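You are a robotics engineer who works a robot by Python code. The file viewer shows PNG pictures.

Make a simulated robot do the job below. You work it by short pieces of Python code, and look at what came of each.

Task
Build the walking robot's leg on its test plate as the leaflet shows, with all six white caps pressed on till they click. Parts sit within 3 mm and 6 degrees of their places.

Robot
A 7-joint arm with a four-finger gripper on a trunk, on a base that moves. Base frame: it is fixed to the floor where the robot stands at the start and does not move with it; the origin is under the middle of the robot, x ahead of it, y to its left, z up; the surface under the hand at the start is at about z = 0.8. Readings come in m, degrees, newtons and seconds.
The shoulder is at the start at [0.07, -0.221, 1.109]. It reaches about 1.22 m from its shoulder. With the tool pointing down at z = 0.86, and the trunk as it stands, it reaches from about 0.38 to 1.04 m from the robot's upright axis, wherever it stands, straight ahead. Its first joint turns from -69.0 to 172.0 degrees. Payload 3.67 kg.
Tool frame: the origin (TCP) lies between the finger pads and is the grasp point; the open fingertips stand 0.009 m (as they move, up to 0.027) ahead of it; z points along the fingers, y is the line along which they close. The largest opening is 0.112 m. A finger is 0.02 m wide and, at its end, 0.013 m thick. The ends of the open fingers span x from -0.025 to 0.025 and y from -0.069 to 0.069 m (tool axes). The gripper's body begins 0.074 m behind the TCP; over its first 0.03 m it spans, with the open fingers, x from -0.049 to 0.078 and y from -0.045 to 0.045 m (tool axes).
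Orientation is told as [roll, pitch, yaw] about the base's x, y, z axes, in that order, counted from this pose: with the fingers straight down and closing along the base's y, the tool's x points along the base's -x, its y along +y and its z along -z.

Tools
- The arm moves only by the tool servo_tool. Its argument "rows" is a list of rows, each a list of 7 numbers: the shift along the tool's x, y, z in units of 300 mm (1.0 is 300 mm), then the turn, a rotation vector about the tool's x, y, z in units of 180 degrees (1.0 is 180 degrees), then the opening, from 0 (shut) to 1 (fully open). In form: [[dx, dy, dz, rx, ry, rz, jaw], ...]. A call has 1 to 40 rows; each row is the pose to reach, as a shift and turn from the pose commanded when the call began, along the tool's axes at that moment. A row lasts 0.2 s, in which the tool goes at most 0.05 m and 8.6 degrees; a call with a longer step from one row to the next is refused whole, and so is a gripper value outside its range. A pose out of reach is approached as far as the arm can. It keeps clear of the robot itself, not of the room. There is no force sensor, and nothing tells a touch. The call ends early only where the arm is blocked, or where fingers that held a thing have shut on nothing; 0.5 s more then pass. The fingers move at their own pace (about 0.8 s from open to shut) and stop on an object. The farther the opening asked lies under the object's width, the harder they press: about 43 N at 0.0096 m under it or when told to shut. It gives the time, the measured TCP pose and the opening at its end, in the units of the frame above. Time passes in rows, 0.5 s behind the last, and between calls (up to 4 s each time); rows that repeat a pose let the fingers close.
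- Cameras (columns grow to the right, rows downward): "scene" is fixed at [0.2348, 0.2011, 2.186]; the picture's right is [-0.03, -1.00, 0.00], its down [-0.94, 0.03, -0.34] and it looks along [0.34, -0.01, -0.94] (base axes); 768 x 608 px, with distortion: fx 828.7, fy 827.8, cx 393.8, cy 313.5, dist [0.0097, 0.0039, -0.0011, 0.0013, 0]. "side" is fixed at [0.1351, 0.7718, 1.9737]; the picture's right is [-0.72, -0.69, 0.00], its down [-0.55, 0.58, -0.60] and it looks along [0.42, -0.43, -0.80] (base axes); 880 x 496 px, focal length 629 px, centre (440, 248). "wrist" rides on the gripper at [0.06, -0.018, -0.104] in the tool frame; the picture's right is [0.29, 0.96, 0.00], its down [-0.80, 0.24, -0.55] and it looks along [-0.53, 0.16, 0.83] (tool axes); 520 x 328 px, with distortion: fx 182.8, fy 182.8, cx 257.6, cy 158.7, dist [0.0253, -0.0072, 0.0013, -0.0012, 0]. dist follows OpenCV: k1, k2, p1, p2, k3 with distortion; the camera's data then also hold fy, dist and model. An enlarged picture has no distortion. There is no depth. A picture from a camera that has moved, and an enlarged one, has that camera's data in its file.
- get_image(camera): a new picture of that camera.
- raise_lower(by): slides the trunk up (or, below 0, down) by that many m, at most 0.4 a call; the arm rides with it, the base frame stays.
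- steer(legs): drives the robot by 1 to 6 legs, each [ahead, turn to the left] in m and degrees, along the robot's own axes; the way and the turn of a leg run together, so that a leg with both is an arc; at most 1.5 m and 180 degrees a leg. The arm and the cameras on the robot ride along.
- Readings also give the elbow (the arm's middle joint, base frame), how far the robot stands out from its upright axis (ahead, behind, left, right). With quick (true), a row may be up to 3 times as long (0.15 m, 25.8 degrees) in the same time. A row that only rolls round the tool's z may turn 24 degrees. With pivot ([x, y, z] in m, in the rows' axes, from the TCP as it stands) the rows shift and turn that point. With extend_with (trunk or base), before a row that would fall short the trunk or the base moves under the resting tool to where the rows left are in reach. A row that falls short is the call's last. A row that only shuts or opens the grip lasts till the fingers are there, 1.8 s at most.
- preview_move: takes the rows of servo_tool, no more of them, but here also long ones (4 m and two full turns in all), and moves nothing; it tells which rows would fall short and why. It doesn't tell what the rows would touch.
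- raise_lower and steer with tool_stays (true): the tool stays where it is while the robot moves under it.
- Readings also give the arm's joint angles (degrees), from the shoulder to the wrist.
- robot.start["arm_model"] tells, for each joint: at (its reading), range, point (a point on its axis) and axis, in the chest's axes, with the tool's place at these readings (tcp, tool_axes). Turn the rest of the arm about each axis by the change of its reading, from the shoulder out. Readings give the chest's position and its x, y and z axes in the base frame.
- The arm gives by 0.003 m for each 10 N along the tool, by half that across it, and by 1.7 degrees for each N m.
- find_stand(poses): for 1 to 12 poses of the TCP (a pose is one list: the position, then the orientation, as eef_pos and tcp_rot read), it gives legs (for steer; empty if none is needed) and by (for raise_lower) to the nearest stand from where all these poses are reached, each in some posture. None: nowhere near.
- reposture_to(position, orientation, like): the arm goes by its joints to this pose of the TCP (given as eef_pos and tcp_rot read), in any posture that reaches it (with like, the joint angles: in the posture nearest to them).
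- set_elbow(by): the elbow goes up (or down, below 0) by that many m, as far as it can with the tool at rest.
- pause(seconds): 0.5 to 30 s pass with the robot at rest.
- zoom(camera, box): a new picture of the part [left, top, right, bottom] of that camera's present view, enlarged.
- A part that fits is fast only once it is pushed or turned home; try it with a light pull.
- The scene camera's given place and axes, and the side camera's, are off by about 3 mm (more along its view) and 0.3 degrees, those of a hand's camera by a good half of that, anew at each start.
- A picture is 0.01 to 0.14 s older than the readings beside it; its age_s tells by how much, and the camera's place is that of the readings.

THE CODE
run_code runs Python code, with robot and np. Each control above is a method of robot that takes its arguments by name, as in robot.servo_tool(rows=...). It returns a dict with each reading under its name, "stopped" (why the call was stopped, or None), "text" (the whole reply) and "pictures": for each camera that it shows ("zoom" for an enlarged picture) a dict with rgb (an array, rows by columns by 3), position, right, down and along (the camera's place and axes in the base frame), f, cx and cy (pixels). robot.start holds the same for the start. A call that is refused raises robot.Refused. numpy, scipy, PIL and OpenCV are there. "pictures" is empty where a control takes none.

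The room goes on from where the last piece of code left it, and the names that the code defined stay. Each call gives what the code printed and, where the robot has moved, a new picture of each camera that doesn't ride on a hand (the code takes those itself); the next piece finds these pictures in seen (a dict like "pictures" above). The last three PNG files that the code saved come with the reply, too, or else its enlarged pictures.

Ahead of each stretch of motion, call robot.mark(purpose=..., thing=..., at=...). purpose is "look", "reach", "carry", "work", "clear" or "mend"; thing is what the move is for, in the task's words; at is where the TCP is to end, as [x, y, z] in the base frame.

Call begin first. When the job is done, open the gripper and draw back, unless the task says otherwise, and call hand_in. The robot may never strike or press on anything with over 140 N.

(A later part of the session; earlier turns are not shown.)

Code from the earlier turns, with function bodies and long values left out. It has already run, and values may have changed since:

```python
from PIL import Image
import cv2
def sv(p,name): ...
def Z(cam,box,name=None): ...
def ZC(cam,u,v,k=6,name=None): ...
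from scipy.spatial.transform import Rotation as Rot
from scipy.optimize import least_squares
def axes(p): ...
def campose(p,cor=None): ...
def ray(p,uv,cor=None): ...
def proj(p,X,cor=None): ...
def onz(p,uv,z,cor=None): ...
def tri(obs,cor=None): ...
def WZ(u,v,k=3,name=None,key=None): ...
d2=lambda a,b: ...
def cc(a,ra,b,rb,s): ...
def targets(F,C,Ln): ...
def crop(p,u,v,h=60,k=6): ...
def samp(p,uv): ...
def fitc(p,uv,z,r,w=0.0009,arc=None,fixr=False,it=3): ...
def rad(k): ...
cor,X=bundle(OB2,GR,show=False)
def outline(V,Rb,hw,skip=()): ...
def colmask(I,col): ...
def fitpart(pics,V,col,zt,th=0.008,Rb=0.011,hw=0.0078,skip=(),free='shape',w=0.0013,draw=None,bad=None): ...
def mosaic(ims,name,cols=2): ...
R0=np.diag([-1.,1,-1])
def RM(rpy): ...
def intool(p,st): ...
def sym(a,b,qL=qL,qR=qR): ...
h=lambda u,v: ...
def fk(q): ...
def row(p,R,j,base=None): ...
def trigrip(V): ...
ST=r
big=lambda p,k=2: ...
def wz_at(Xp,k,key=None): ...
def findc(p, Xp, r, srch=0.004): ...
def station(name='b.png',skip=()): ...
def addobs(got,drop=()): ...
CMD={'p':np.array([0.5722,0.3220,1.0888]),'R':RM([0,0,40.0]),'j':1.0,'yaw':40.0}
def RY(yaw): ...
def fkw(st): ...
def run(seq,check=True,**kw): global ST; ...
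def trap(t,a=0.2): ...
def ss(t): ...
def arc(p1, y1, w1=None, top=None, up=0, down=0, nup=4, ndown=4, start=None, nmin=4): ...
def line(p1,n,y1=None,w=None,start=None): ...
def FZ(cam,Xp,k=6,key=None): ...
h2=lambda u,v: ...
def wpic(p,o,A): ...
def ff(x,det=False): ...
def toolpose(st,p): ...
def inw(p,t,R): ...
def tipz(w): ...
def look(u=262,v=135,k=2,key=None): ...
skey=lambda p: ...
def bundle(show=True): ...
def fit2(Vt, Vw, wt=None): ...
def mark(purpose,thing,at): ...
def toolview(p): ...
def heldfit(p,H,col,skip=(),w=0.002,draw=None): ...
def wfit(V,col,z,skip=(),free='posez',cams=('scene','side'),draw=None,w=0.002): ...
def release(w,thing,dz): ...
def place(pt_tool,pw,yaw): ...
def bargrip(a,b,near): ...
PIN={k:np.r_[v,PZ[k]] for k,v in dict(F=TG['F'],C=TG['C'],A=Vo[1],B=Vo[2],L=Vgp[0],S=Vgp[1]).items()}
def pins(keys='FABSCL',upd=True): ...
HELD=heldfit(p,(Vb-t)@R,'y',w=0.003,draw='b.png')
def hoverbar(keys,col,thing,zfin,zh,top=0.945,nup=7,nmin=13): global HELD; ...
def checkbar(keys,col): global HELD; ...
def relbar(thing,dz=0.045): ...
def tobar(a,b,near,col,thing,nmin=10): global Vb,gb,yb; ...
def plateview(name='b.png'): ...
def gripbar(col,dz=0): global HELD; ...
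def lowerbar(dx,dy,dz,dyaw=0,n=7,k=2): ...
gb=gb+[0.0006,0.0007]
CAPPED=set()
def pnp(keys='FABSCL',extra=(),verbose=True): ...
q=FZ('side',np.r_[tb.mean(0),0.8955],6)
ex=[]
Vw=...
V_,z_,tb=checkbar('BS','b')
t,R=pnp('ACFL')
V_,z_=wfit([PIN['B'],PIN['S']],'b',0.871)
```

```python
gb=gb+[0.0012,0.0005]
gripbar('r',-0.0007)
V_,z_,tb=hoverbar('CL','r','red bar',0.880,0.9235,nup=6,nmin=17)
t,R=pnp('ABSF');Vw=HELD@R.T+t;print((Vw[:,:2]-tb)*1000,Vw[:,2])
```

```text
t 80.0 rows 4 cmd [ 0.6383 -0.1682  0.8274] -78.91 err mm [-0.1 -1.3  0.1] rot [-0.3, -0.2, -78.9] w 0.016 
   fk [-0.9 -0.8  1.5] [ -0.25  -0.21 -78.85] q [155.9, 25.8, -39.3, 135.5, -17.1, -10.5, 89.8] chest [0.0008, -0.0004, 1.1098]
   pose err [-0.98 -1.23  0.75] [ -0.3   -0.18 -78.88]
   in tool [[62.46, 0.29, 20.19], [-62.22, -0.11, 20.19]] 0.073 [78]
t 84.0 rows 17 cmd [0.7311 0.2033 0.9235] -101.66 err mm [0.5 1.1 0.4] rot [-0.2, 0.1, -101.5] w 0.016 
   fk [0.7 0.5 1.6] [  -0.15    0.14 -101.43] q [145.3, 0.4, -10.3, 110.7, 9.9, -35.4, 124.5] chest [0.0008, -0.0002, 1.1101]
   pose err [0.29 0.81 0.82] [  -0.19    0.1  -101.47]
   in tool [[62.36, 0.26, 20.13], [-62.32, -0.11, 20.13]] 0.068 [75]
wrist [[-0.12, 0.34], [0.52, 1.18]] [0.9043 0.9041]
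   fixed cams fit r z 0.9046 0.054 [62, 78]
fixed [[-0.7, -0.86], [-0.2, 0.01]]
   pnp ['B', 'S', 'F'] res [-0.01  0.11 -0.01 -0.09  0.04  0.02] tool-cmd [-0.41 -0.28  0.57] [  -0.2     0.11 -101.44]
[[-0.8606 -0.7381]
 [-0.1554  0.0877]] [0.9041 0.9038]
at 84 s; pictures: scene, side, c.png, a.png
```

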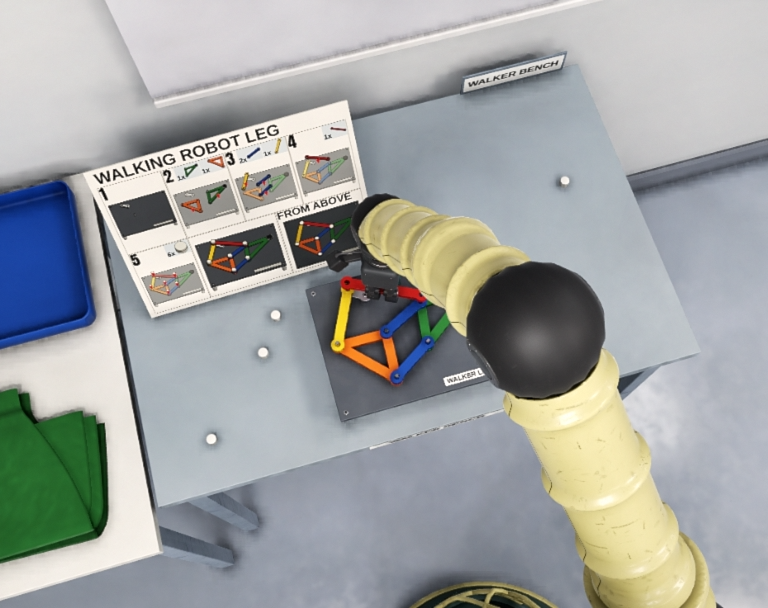

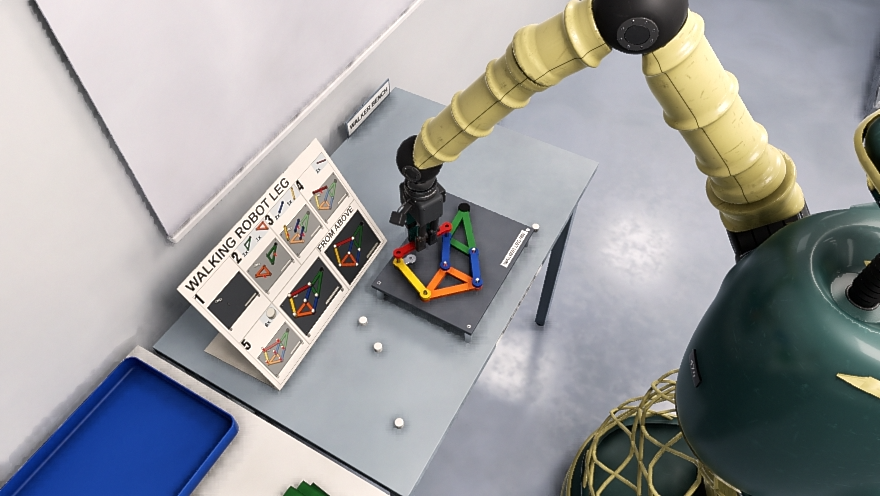

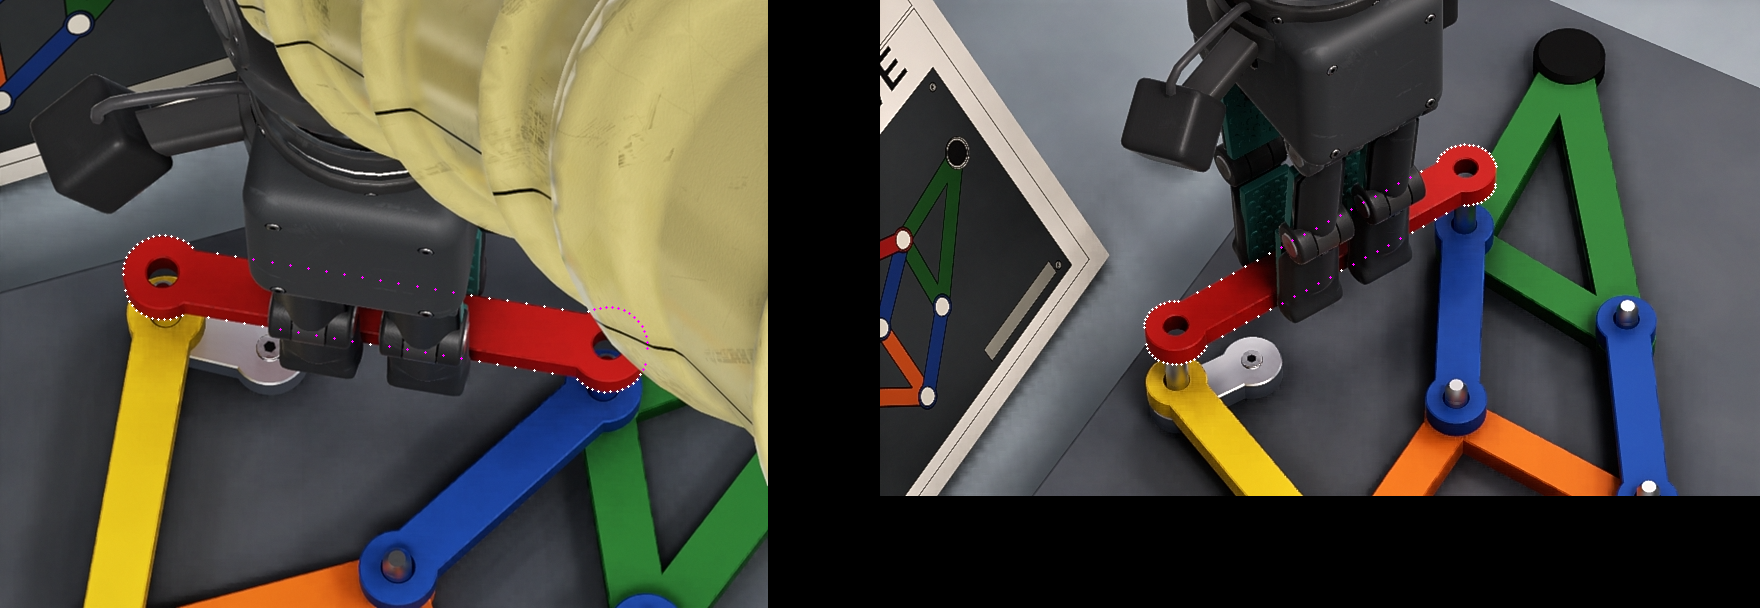

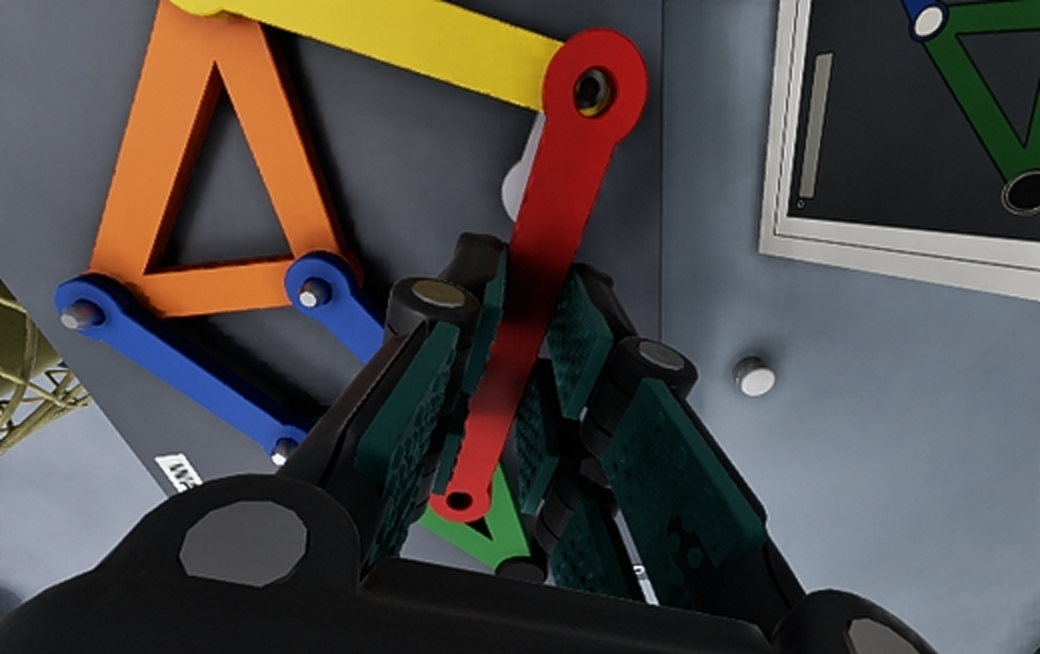

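```python
lowerbar(0.00045,0.00055,-0.0249,-0.15,n=6)
V_,z_,tb=checkbar('CL','r')
```

```text
t 85.5 rows 6 cmd [0.7315 0.2038 0.8986] -101.81 err mm [-0.4  0.5  0.5] rot [-0.2, 0.0, -102.0] w 0.016 
   fk [-0.5 -0.1  2.4] [  -0.19   -0.07 -101.97] q [143.2, 0.8, -9.9, 110.8, 9.8, -33.3, 125.2] chest [0.0005, -0.0003, 1.11]
   pose err [-0.19  0.15  1.82] [  -0.22   -0.06 -101.96]
   in tool [[62.38, 0.26, 19.96], [-62.3, -0.27, 19.96]] 0.078 [70]
wrist [[0.35, 0.09], [-0.21, 1.18]] [0.8804 0.8805]
   fixed cams fit r z 0.8807 0.056 [68, 72]
fixed [[-0.42, -0.12], [-0.91, 0.95]]
at 86 s; pictures: scene, side, c.png, a.png
```

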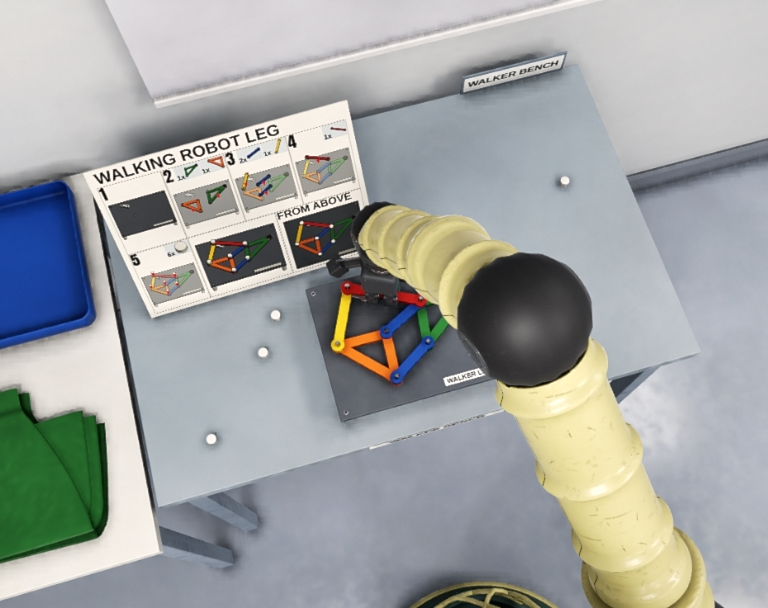

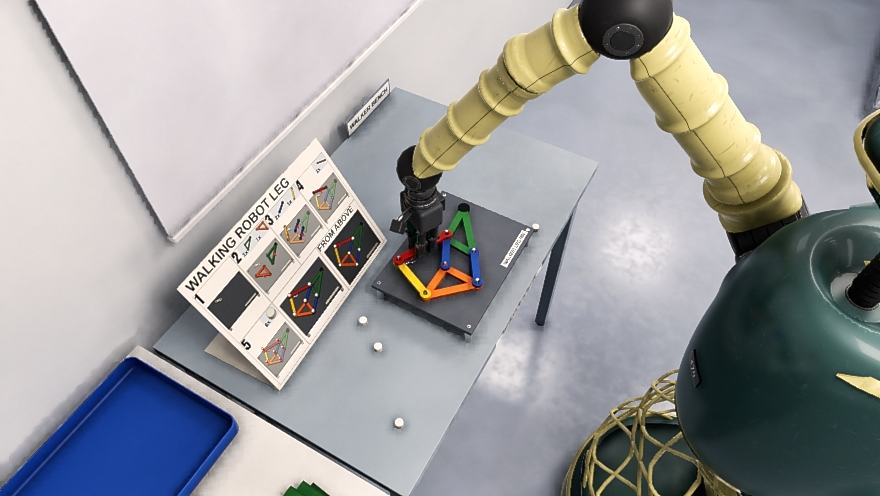

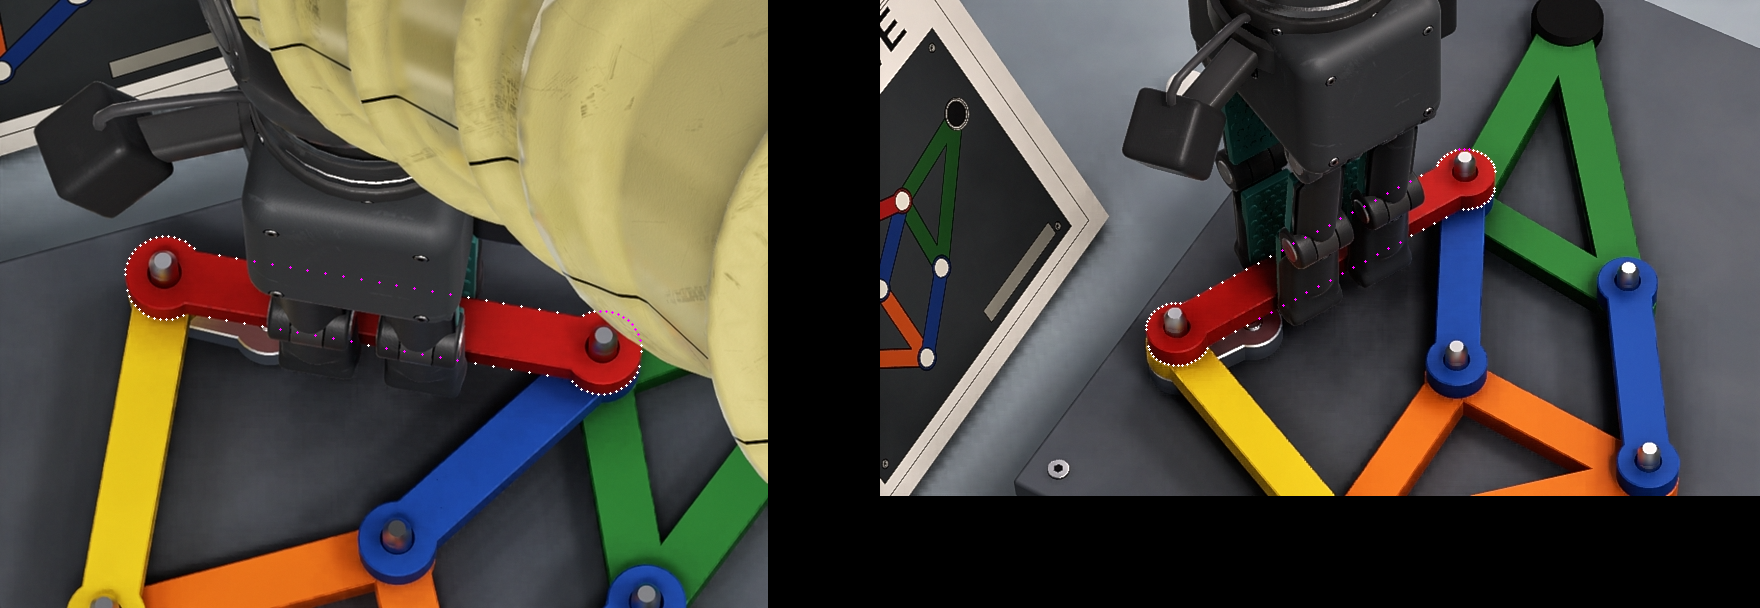

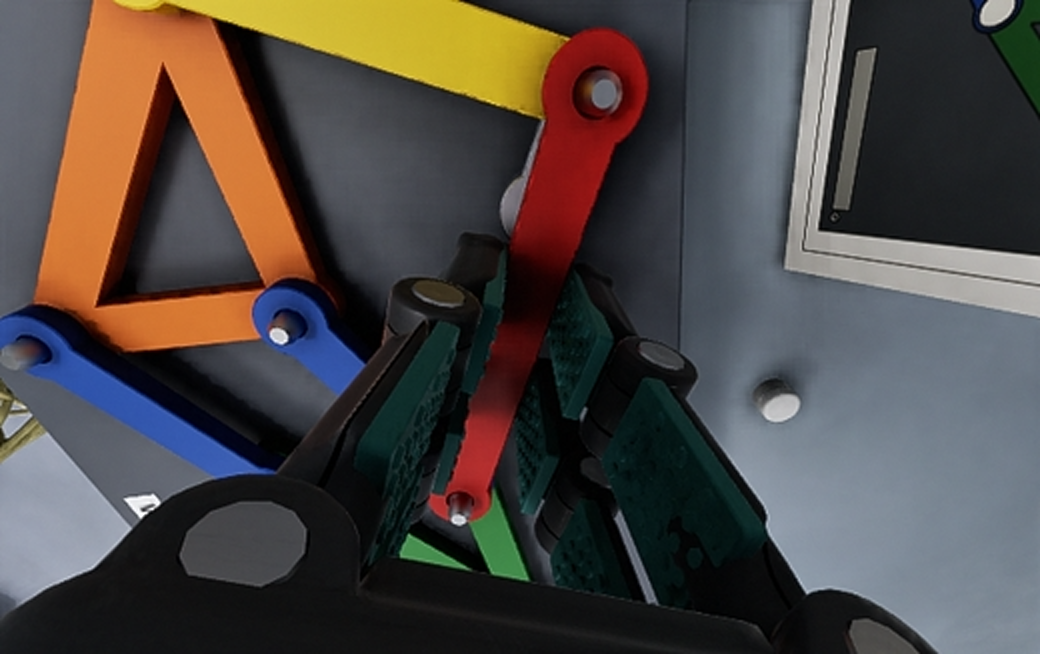

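```python
def capfit(p,Q,rc=0.008,srch=0.003):
    # bright top face: fit the rim on the side away from the camera
    o,_=campose(p);a=np.degrees(np.arctan2(*(Q-o)[1::-1]));th=np.radians(np.linspace(a-100,a+100,30));D=np.stack([np.cos(th),np.sin(th),0*th],-1)
    g=np.arange(-srch,srch+1e-9,0.0003);C=np.array([[u,v,0] for u in g for v in g])+Q
    sc=np.clip((samp(p,proj(p,C[:,None]+D*(rc-0.0005)))-samp(p,proj(p,C[:,None]+D*(rc+0.0005)))).mean(2),-20,60).mean(1)
    uv,rr,e,ok=fitc(p,proj(p,C[sc.argmax()]),Q[2],rc,w=0.001,arc=(a-95,a+95),fixr=True)
    return onz(p,uv,Q[2]),uv,round(e,3),ok
def tocap(k,yaw,nmin=10):
    global gc
    Q=X[k].copy();Q[2]=0.8113
    mark('reach','white cap',[*Q[:2],0.8305])
    run(arc([*Q[:2],0.858],yaw,0.032,top=max(0.938,CMD['p'][2]),down=3,nup=2,ndown=5,nmin=nmin))
    p,t,R=look(255,135,2.5);c,uv,e,ok=capfit(inw(p,t,R),Q);print('   cap in tool',np.round((c-t)@R*1000,2),e,ok,'vs map',np.round((c-Q)*1000,2))
    gc=CMD['p'][:2]+0.7*(c-t)[:2]
    im=p['rgb'].copy();th=np.linspace(0,6.28,40)
    for a in proj(inw(p,t,R),c+0.008*np.c_[np.cos(th),np.sin(th),0*th]): im[int(round(a[1])),int(round(a[0]))]=(255,0,0)
    mosaic([big({'rgb':im})],'a.png')
relbar('red bar',0.04);tocap('cap2',-72,nmin=11)
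pins();V_,z_=wfit([PIN['C'],PIN['L']],'r',0.880,draw='c.png');plateview()
```

```text
t 87.4 rows 7 cmd [0.7315 0.2038 0.9386] -101.81 err mm [-1.1 -0.6 -0.2] rot [0.1, 0.0, -102.1] w 0.0323 
   fk [-1.4 -0.4  1.6] [  -0.08   -0.07 -101.92] q [146.6, -0.2, -10.6, 110.7, 10.0, -36.9, 125.0] chest [0.0006, -0.0002, 1.11]
t 90.2 rows 11 cmd [0.7232 0.3947 0.858 ] -72.0 err mm [-0.9 -0.   0.6] rot [-0.1, 0.3, -72.2] w 0.0323 
   fk [-0.3 -0.7  1.9] [ -0.12   0.25 -72.27] q [132.3, -4.9, 1.6, 93.3, 3.8, -38.9, 113.9] chest [0.0007, -0.0002, 1.1104]
   pose err [-1.02 -0.33  1.13] [ -0.14   0.25 -72.21]
   cap in tool [ 0.02  0.5  47.83] 0.08 0.98 vs map [-0.73  0.    0.  ]
F [([-2.19, -1.75], np.False_), ([0.08, -0.02], np.True_)]
A [([1.1, 0.31], np.False_), ([1.11, 0.36], np.True_)]
B [([2.71, 3.29], np.False_), ([0.21, 1.15], np.True_)]
S [([-1.17, 2.95], np.False_), ([-0.32, 0.9], np.True_)]
C [([1.66, 1.84], np.False_), ([-0.02, 0.03], np.True_)]
L [([0.44, -0.84], np.False_), ([-0.3, -0.0], np.True_)]
{'AC': np.float64(98.94), 'FL': np.float64(78.53), 'BS': np.float64(78.58), 'CL': np.float64(124.99)}
   fixed cams fit r z 0.8785 0.053 [0, 95]
at 90 s; pictures: scene, side, a.png, c.png, b.png
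```

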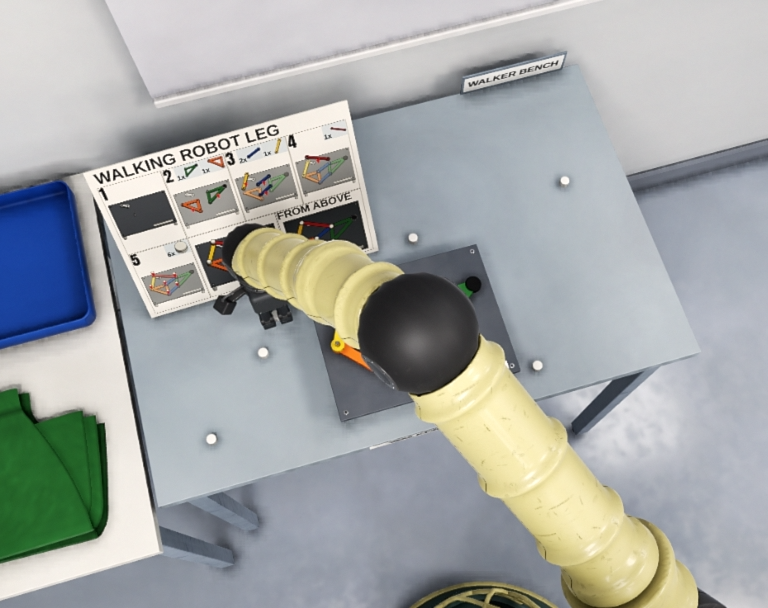

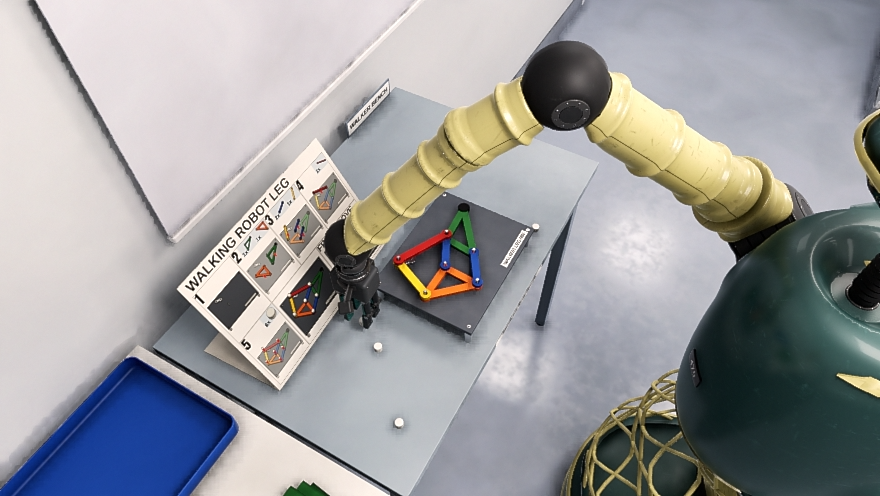

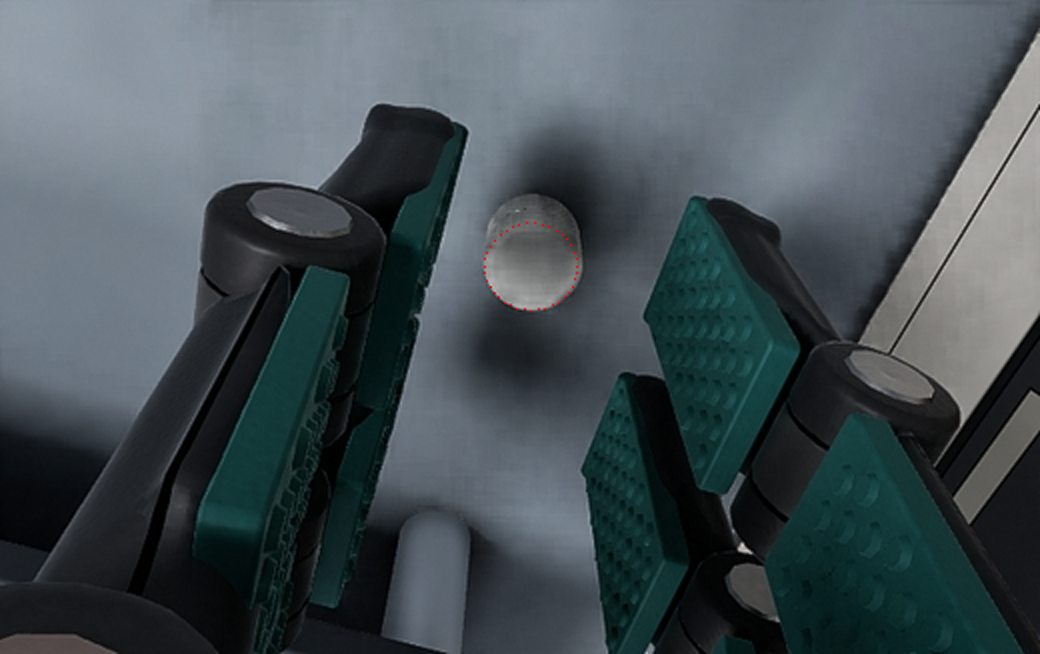

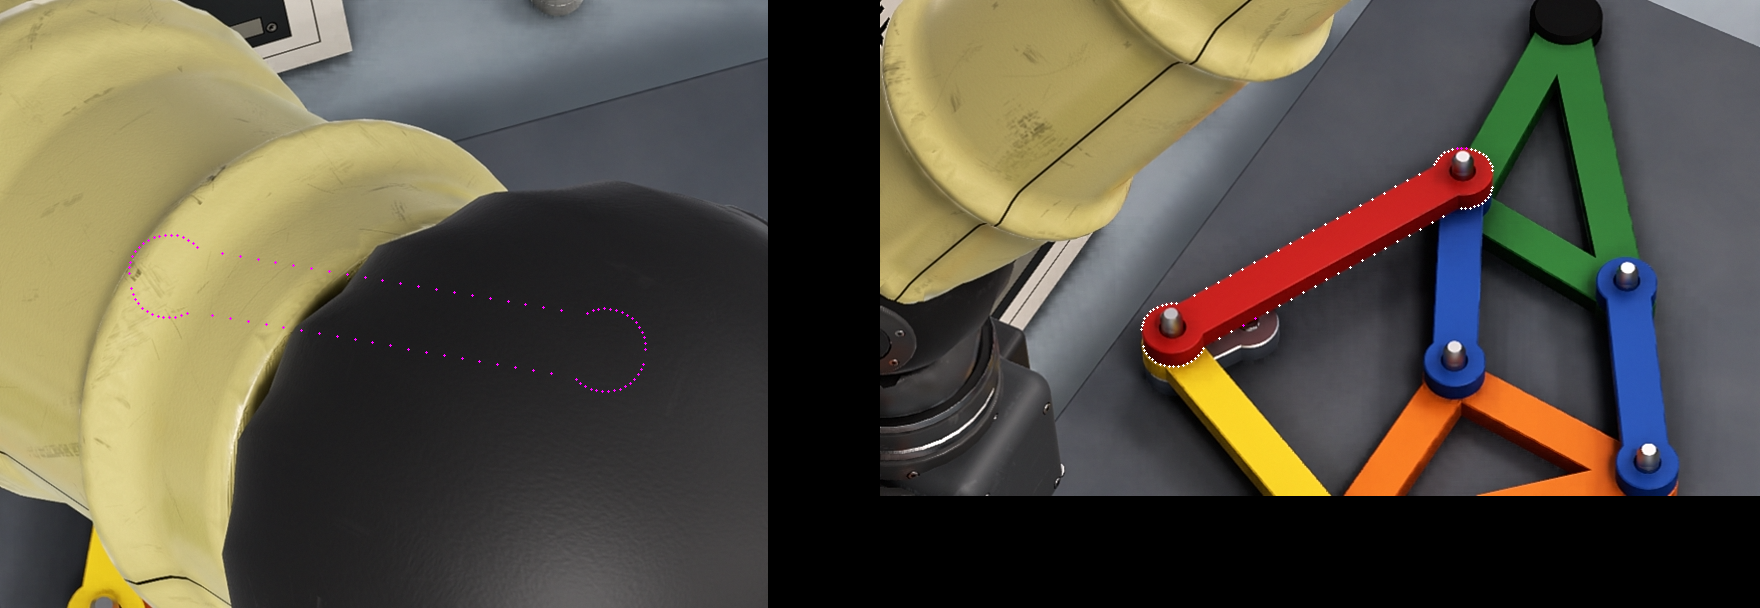

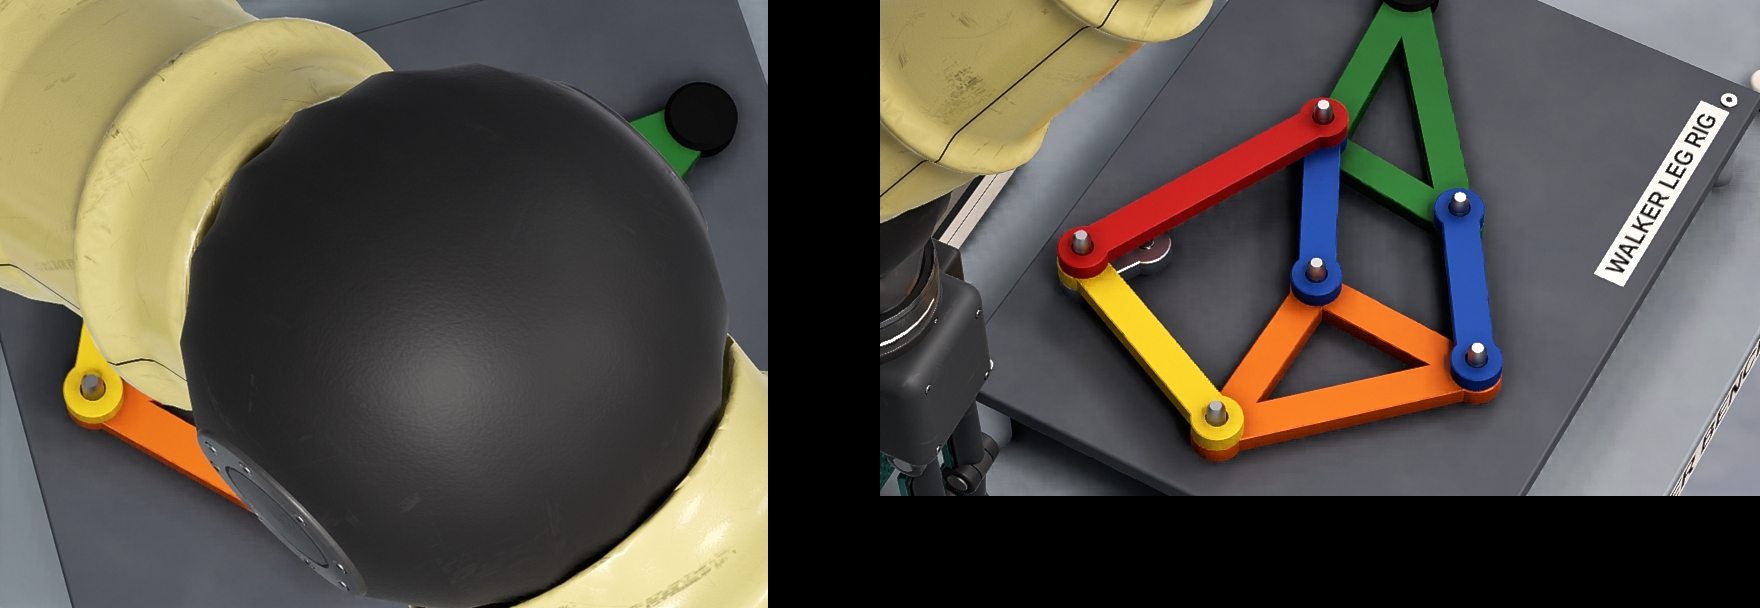

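```python
def capdraw(p,ztop,name,xy=(0.0002,0.0001)):
    q=toolview(p);im=big(p).copy();th=np.linspace(0,6.28,36)
    for z,c in((ztop+0.0006,(255,0,0)),(ztop+0.012,(255,255,0))):
        for a in proj(q,(np.array([*xy,z])+0.008*np.c_[np.cos(th),np.sin(th),0*th])@R0): cv2.circle(im,(int(round(a[0]*2+.5)),int(round(a[1]*2+.5))),1,c,-1)
    if name: mosaic([im],name)
    return im
def gripcap():
    global CZ
    pg=np.r_[gc,0.8292];y=CMD['yaw'];run(line(pg,3)+[(pg,y,0.002)])
    p,t,R=look(255,150,4);CZ=t[2]-0.812
    c,uv,e,ok=capfit(toolview(p),np.array([0,0,-(CZ+0.0006)]));print('   CZ',CZ,'cap in tool',c@R0*1000,e,ok)
    capdraw(p,CZ,'a.png');return p
pc=gripcap();mosaic([FZ('side',CMD['p'],6)],'b.png')
```

```text
t 91.9 rows 4 cmd [0.7234 0.395  0.8292] -72.0 err mm [-1.4  1.1  0.3] rot [-0.2, 0.3, -72.2] w 0.013 
   fk [ 0.   0.2 -0.9] [ -0.14   0.27 -72.21] q [129.7, -4.7, 1.8, 92.7, 3.2, -36.9, 114.3] chest [0.0002, -0.0005, 1.1088]
   pose err [-0.31  0.55 -0.35] [ -0.19   0.28 -72.21]
   CZ 0.01685399900160245 cap in tool [-0.3455  0.5286 17.454 ] 0.049 0.86
at 92 s; pictures: scene, side, a.png, b.png
```

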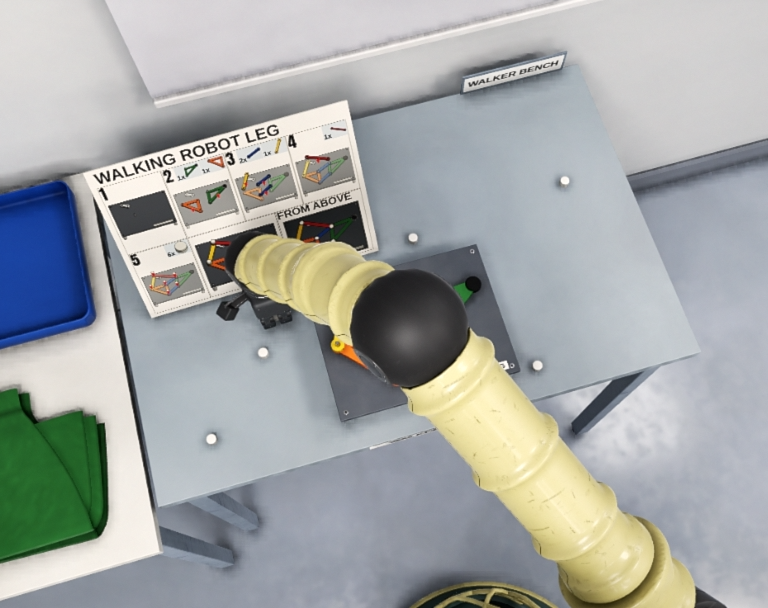

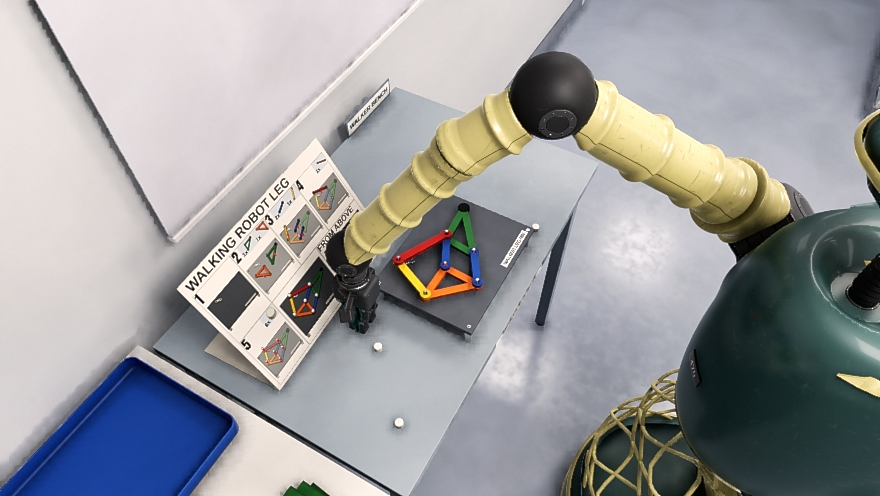

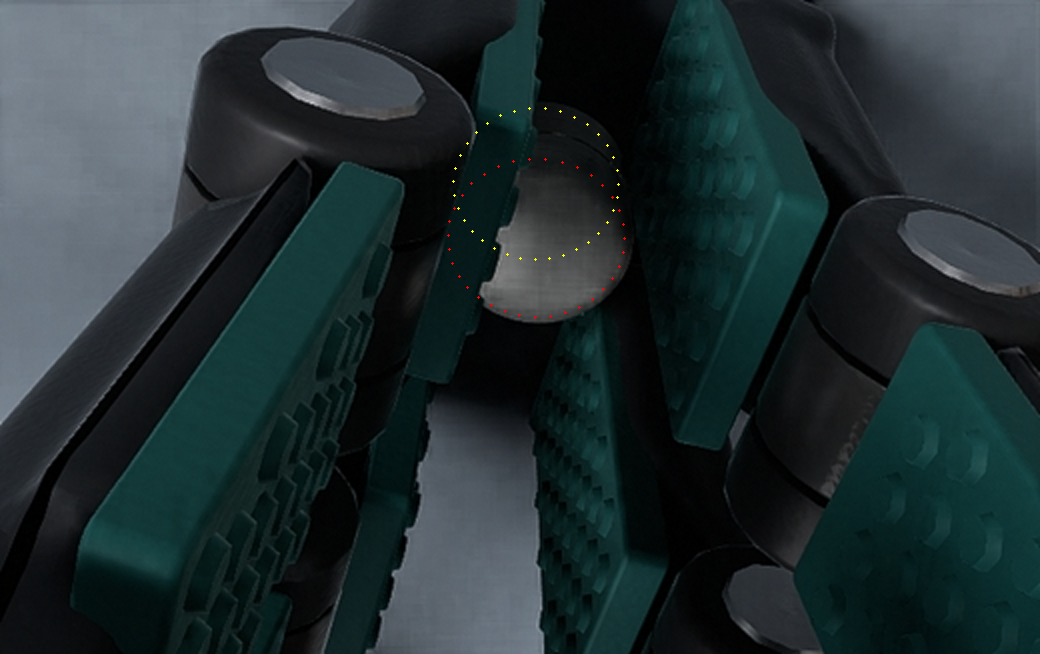

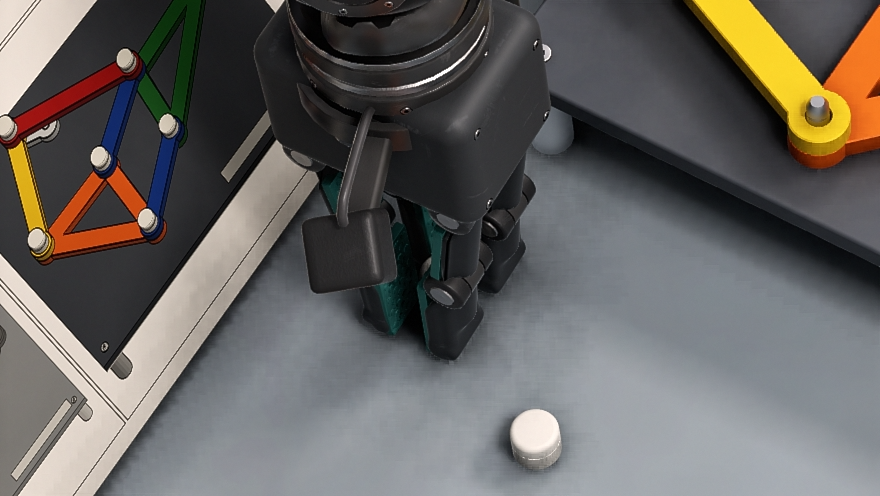

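```python
CXY=np.array([0.0001,0.00015])
def checkcap(k,keys=None):
    t,R=pnp(keys or [c for c in'FABSCL' if c!=k]);b=t+R@np.r_[CXY,CZ+0.012]
    print('   cap bottom - pin top (mm)',np.round((b-PIN[k])*1000,2))
    p=WZ(255,140,4);c,uv,e,ok=capfit(toolview(p),np.array([0,0,-(CZ+0.0006)]));print('   cap in tool',c@R0*1000,e,ok)
    im=capdraw(p,CZ,None);im=(255*(im/255.)**0.6).astype(np.uint8)
    q=FZ('side',PIN[k],6);uv=proj(q,PIN[k]);s=crop(q,uv[0],uv[1],81,4);s=(255*(s/255.)**0.7).astype(np.uint8)
    Image.fromarray(np.hstack([im[:648,200:900],s])).save('a.png');return b-PIN[k],t,R
def hovercap(k,yaw,nmin=14,up=3):
    zh=PIN[k][2]+0.005+CZ+0.012;xy=place(CXY,PIN[k],yaw)
    mark('carry','white cap',[*xy,zh-0.013])
    run(arc([*xy,zh],yaw,top=0.945,up=up,down=1,nup=6,ndown=4,nmin=nmin))
    return checkcap(k)
e_,t,R=hovercap('F',-48)
```

```text
t 95.3 rows 14 cmd [0.6662 0.2015 0.9139] -48.0 err mm [ 0.5 -1.5 -0.4] rot [0.0, 0.0, -48.1] w 0.013 
   fk [ 0.  -0.7 -0.5] [  0.04  -0.08 -48.05] q [148.9, 7.2, -1.3, 118.8, -11.1, -30.2, 92.7] chest [0.0002, -0.0006, 1.1085]
   pnp ['A', 'B', 'S', 'L', 'sTL', 'sBR'] res [-0.1   0.15  0.08  0.03 -0.03  0.03 -0.01 -0.09  0.02 -0.1   0.05  0.  ] tool-cmd [-0.59 -0.83  0.26] [ -0.04  -0.03 -48.06]
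   cap bottom - pin top (mm) [-0.59 -0.85  5.26]
   cap in tool [-0.2919  0.7271 17.454 ] 0.09 0.88
at 95 s; pictures: scene, side, a.png
```

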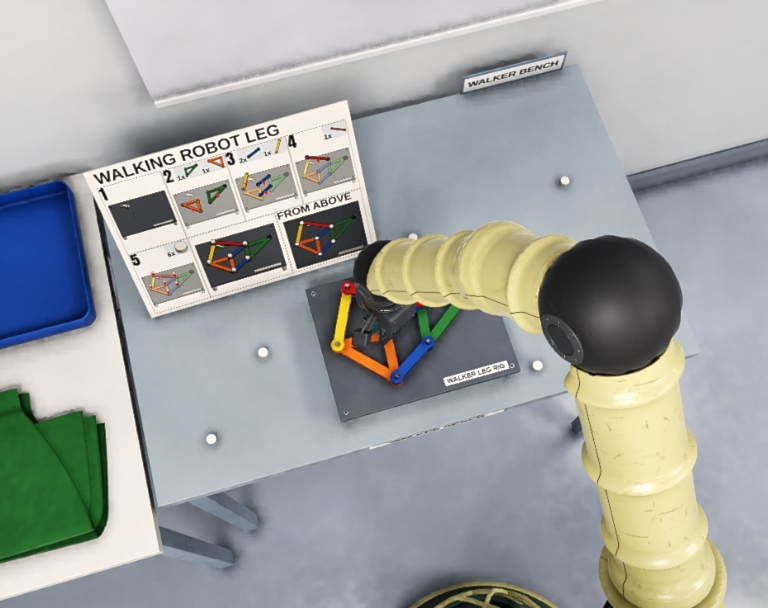

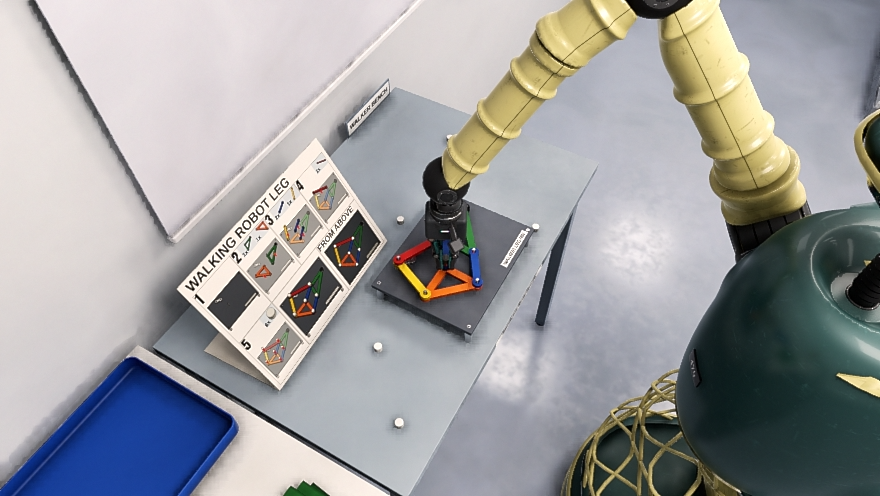

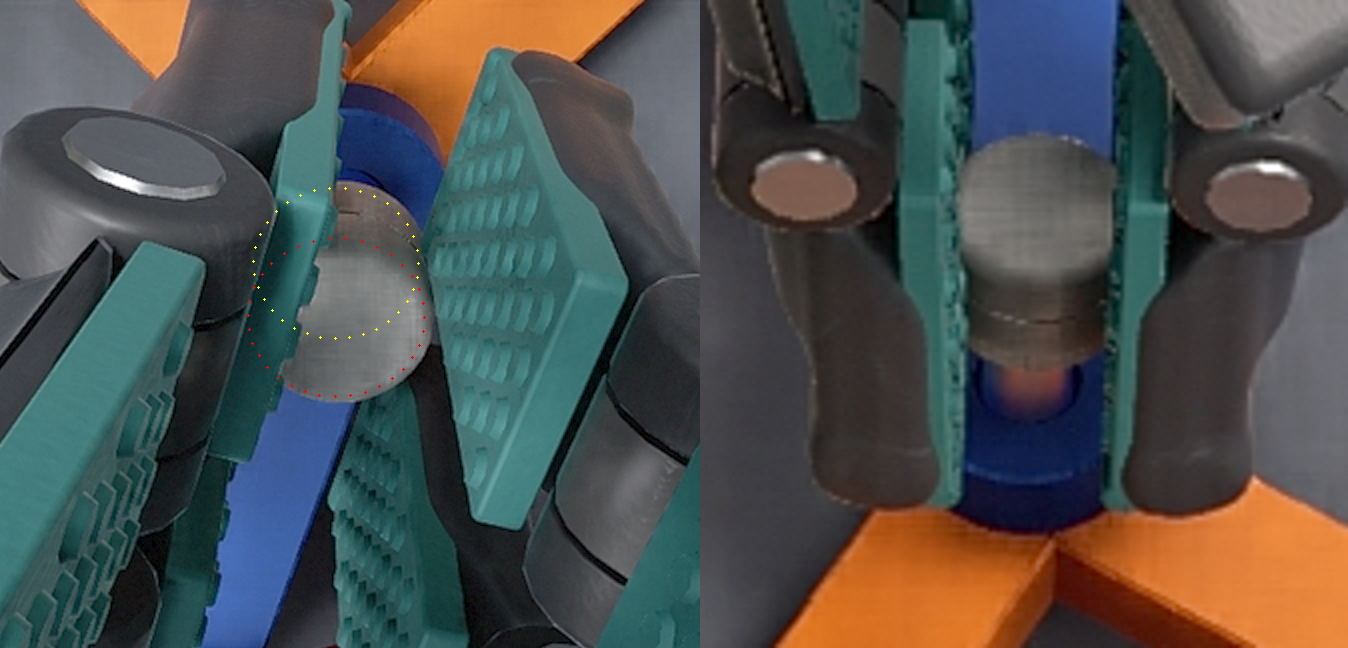

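```python
lowerbar(0.0005,0.0007,-0.0135,n=4)
e_,t,R=checkcap('F')
```

```text
t 96.3 rows 4 cmd [0.6667 0.2022 0.9004] -48.0 err mm [-0.2  1.6  1.5] rot [0.0, -0.1, -48.1] w 0.013 
   fk [-0.8 -0.4  0.8] [ -0.17  -0.14 -48.08] q [147.6, 6.9, -1.3, 118.7, -10.9, -29.2, 92.7] chest [0.0003, -0.0008, 1.1086]
   pnp ['A', 'B', 'S', 'C', 'L', 'sTL', 'sBR'] res [-0.1   0.15  0.08  0.05 -0.04  0.04 -0.04 -0.06  0.05 -0.12  0.   -0.02  0.03  0.01] tool-cmd [-0.33 -0.44  1.99] [ -0.14  -0.11 -48.07]
   cap bottom - pin top (mm) [ 0.16  0.17 -6.51]
   cap in tool [-0.37    0.6158 17.454 ] 0.078 0.88
at 96 s; pictures: scene, side, a.png
```

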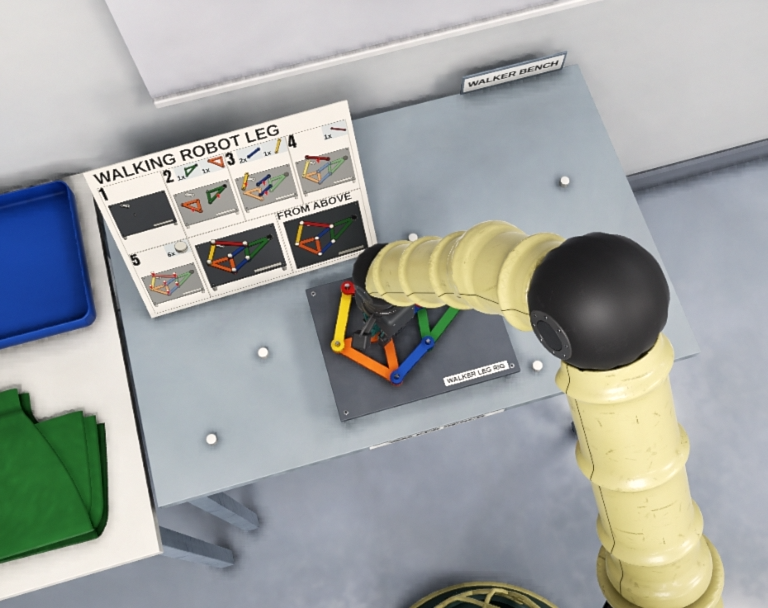

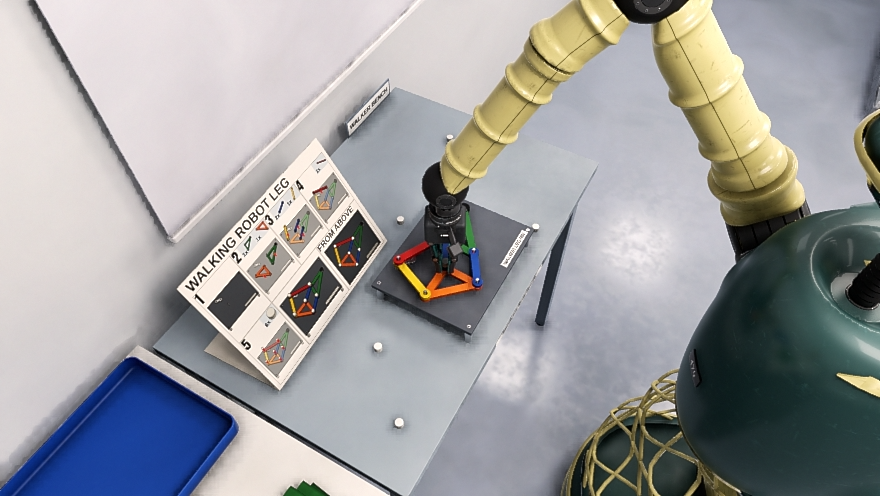

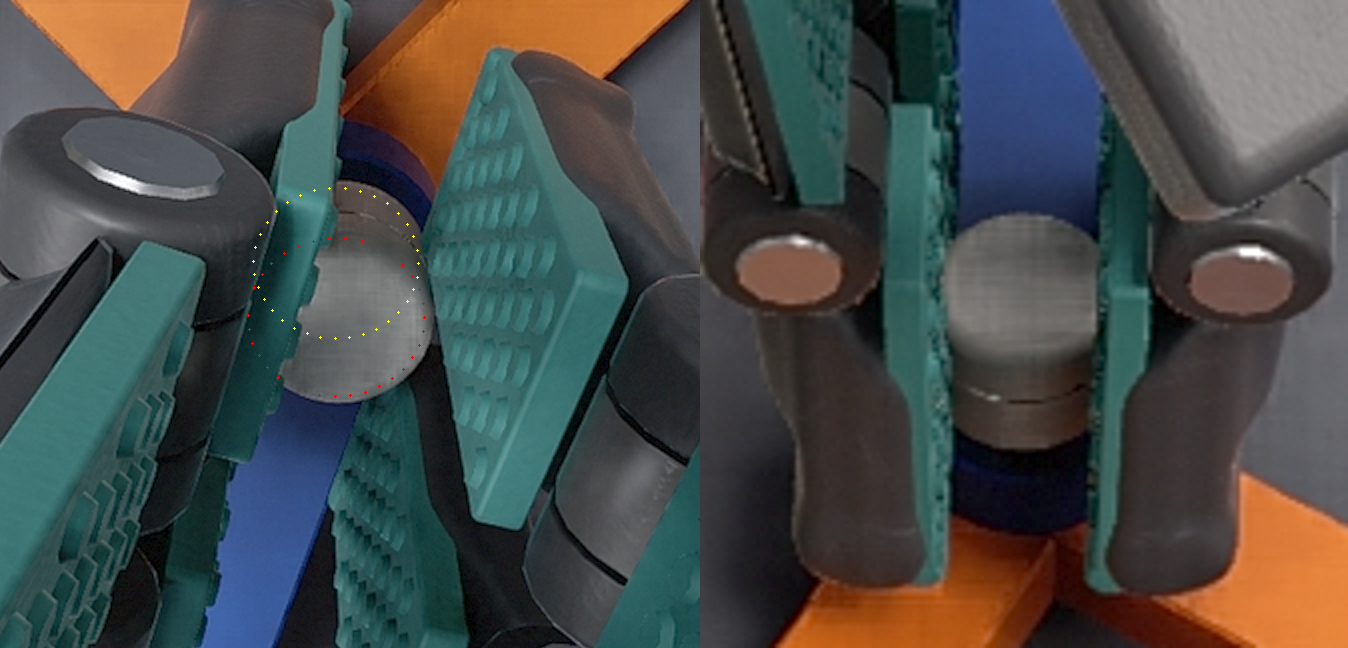

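```python
mark('work','white cap',CMD['p']+[0,0,-0.001])
run(line(CMD['p']+[0,0,-0.0075],3))
e_,t,R=checkcap('F')
```

```text
t 97.1 rows 3 cmd [0.6667 0.2022 0.8929] -48.0 err mm [-0.7 -0.8  7.8] rot [0.1, -0.2, -48.1] w 0.013 
   fk [-0.9 -0.7  8.2] [ -0.01  -0.21 -48.06] q [147.4, 6.9, -1.4, 118.7, -10.9, -28.9, 92.6] chest [-0.0009, -0.0007, 1.1097]
   pnp ['A', 'B', 'S', 'C', 'L', 'sTL', 'sBR'] res [-0.1   0.09  0.08  0.07 -0.07  0.05 -0.08 -0.03  0.06 -0.15  0.02 -0.02  0.07 -0.02] tool-cmd [-0.48 -1.02  8.42] [  0.07  -0.16 -48.1 ]
   cap bottom - pin top (mm) [ 0.1  -0.36 -7.58]
   cap in tool [-0.3678  0.6414 17.454 ] 0.089 0.94
at 97 s; pictures: scene, side, a.png
```

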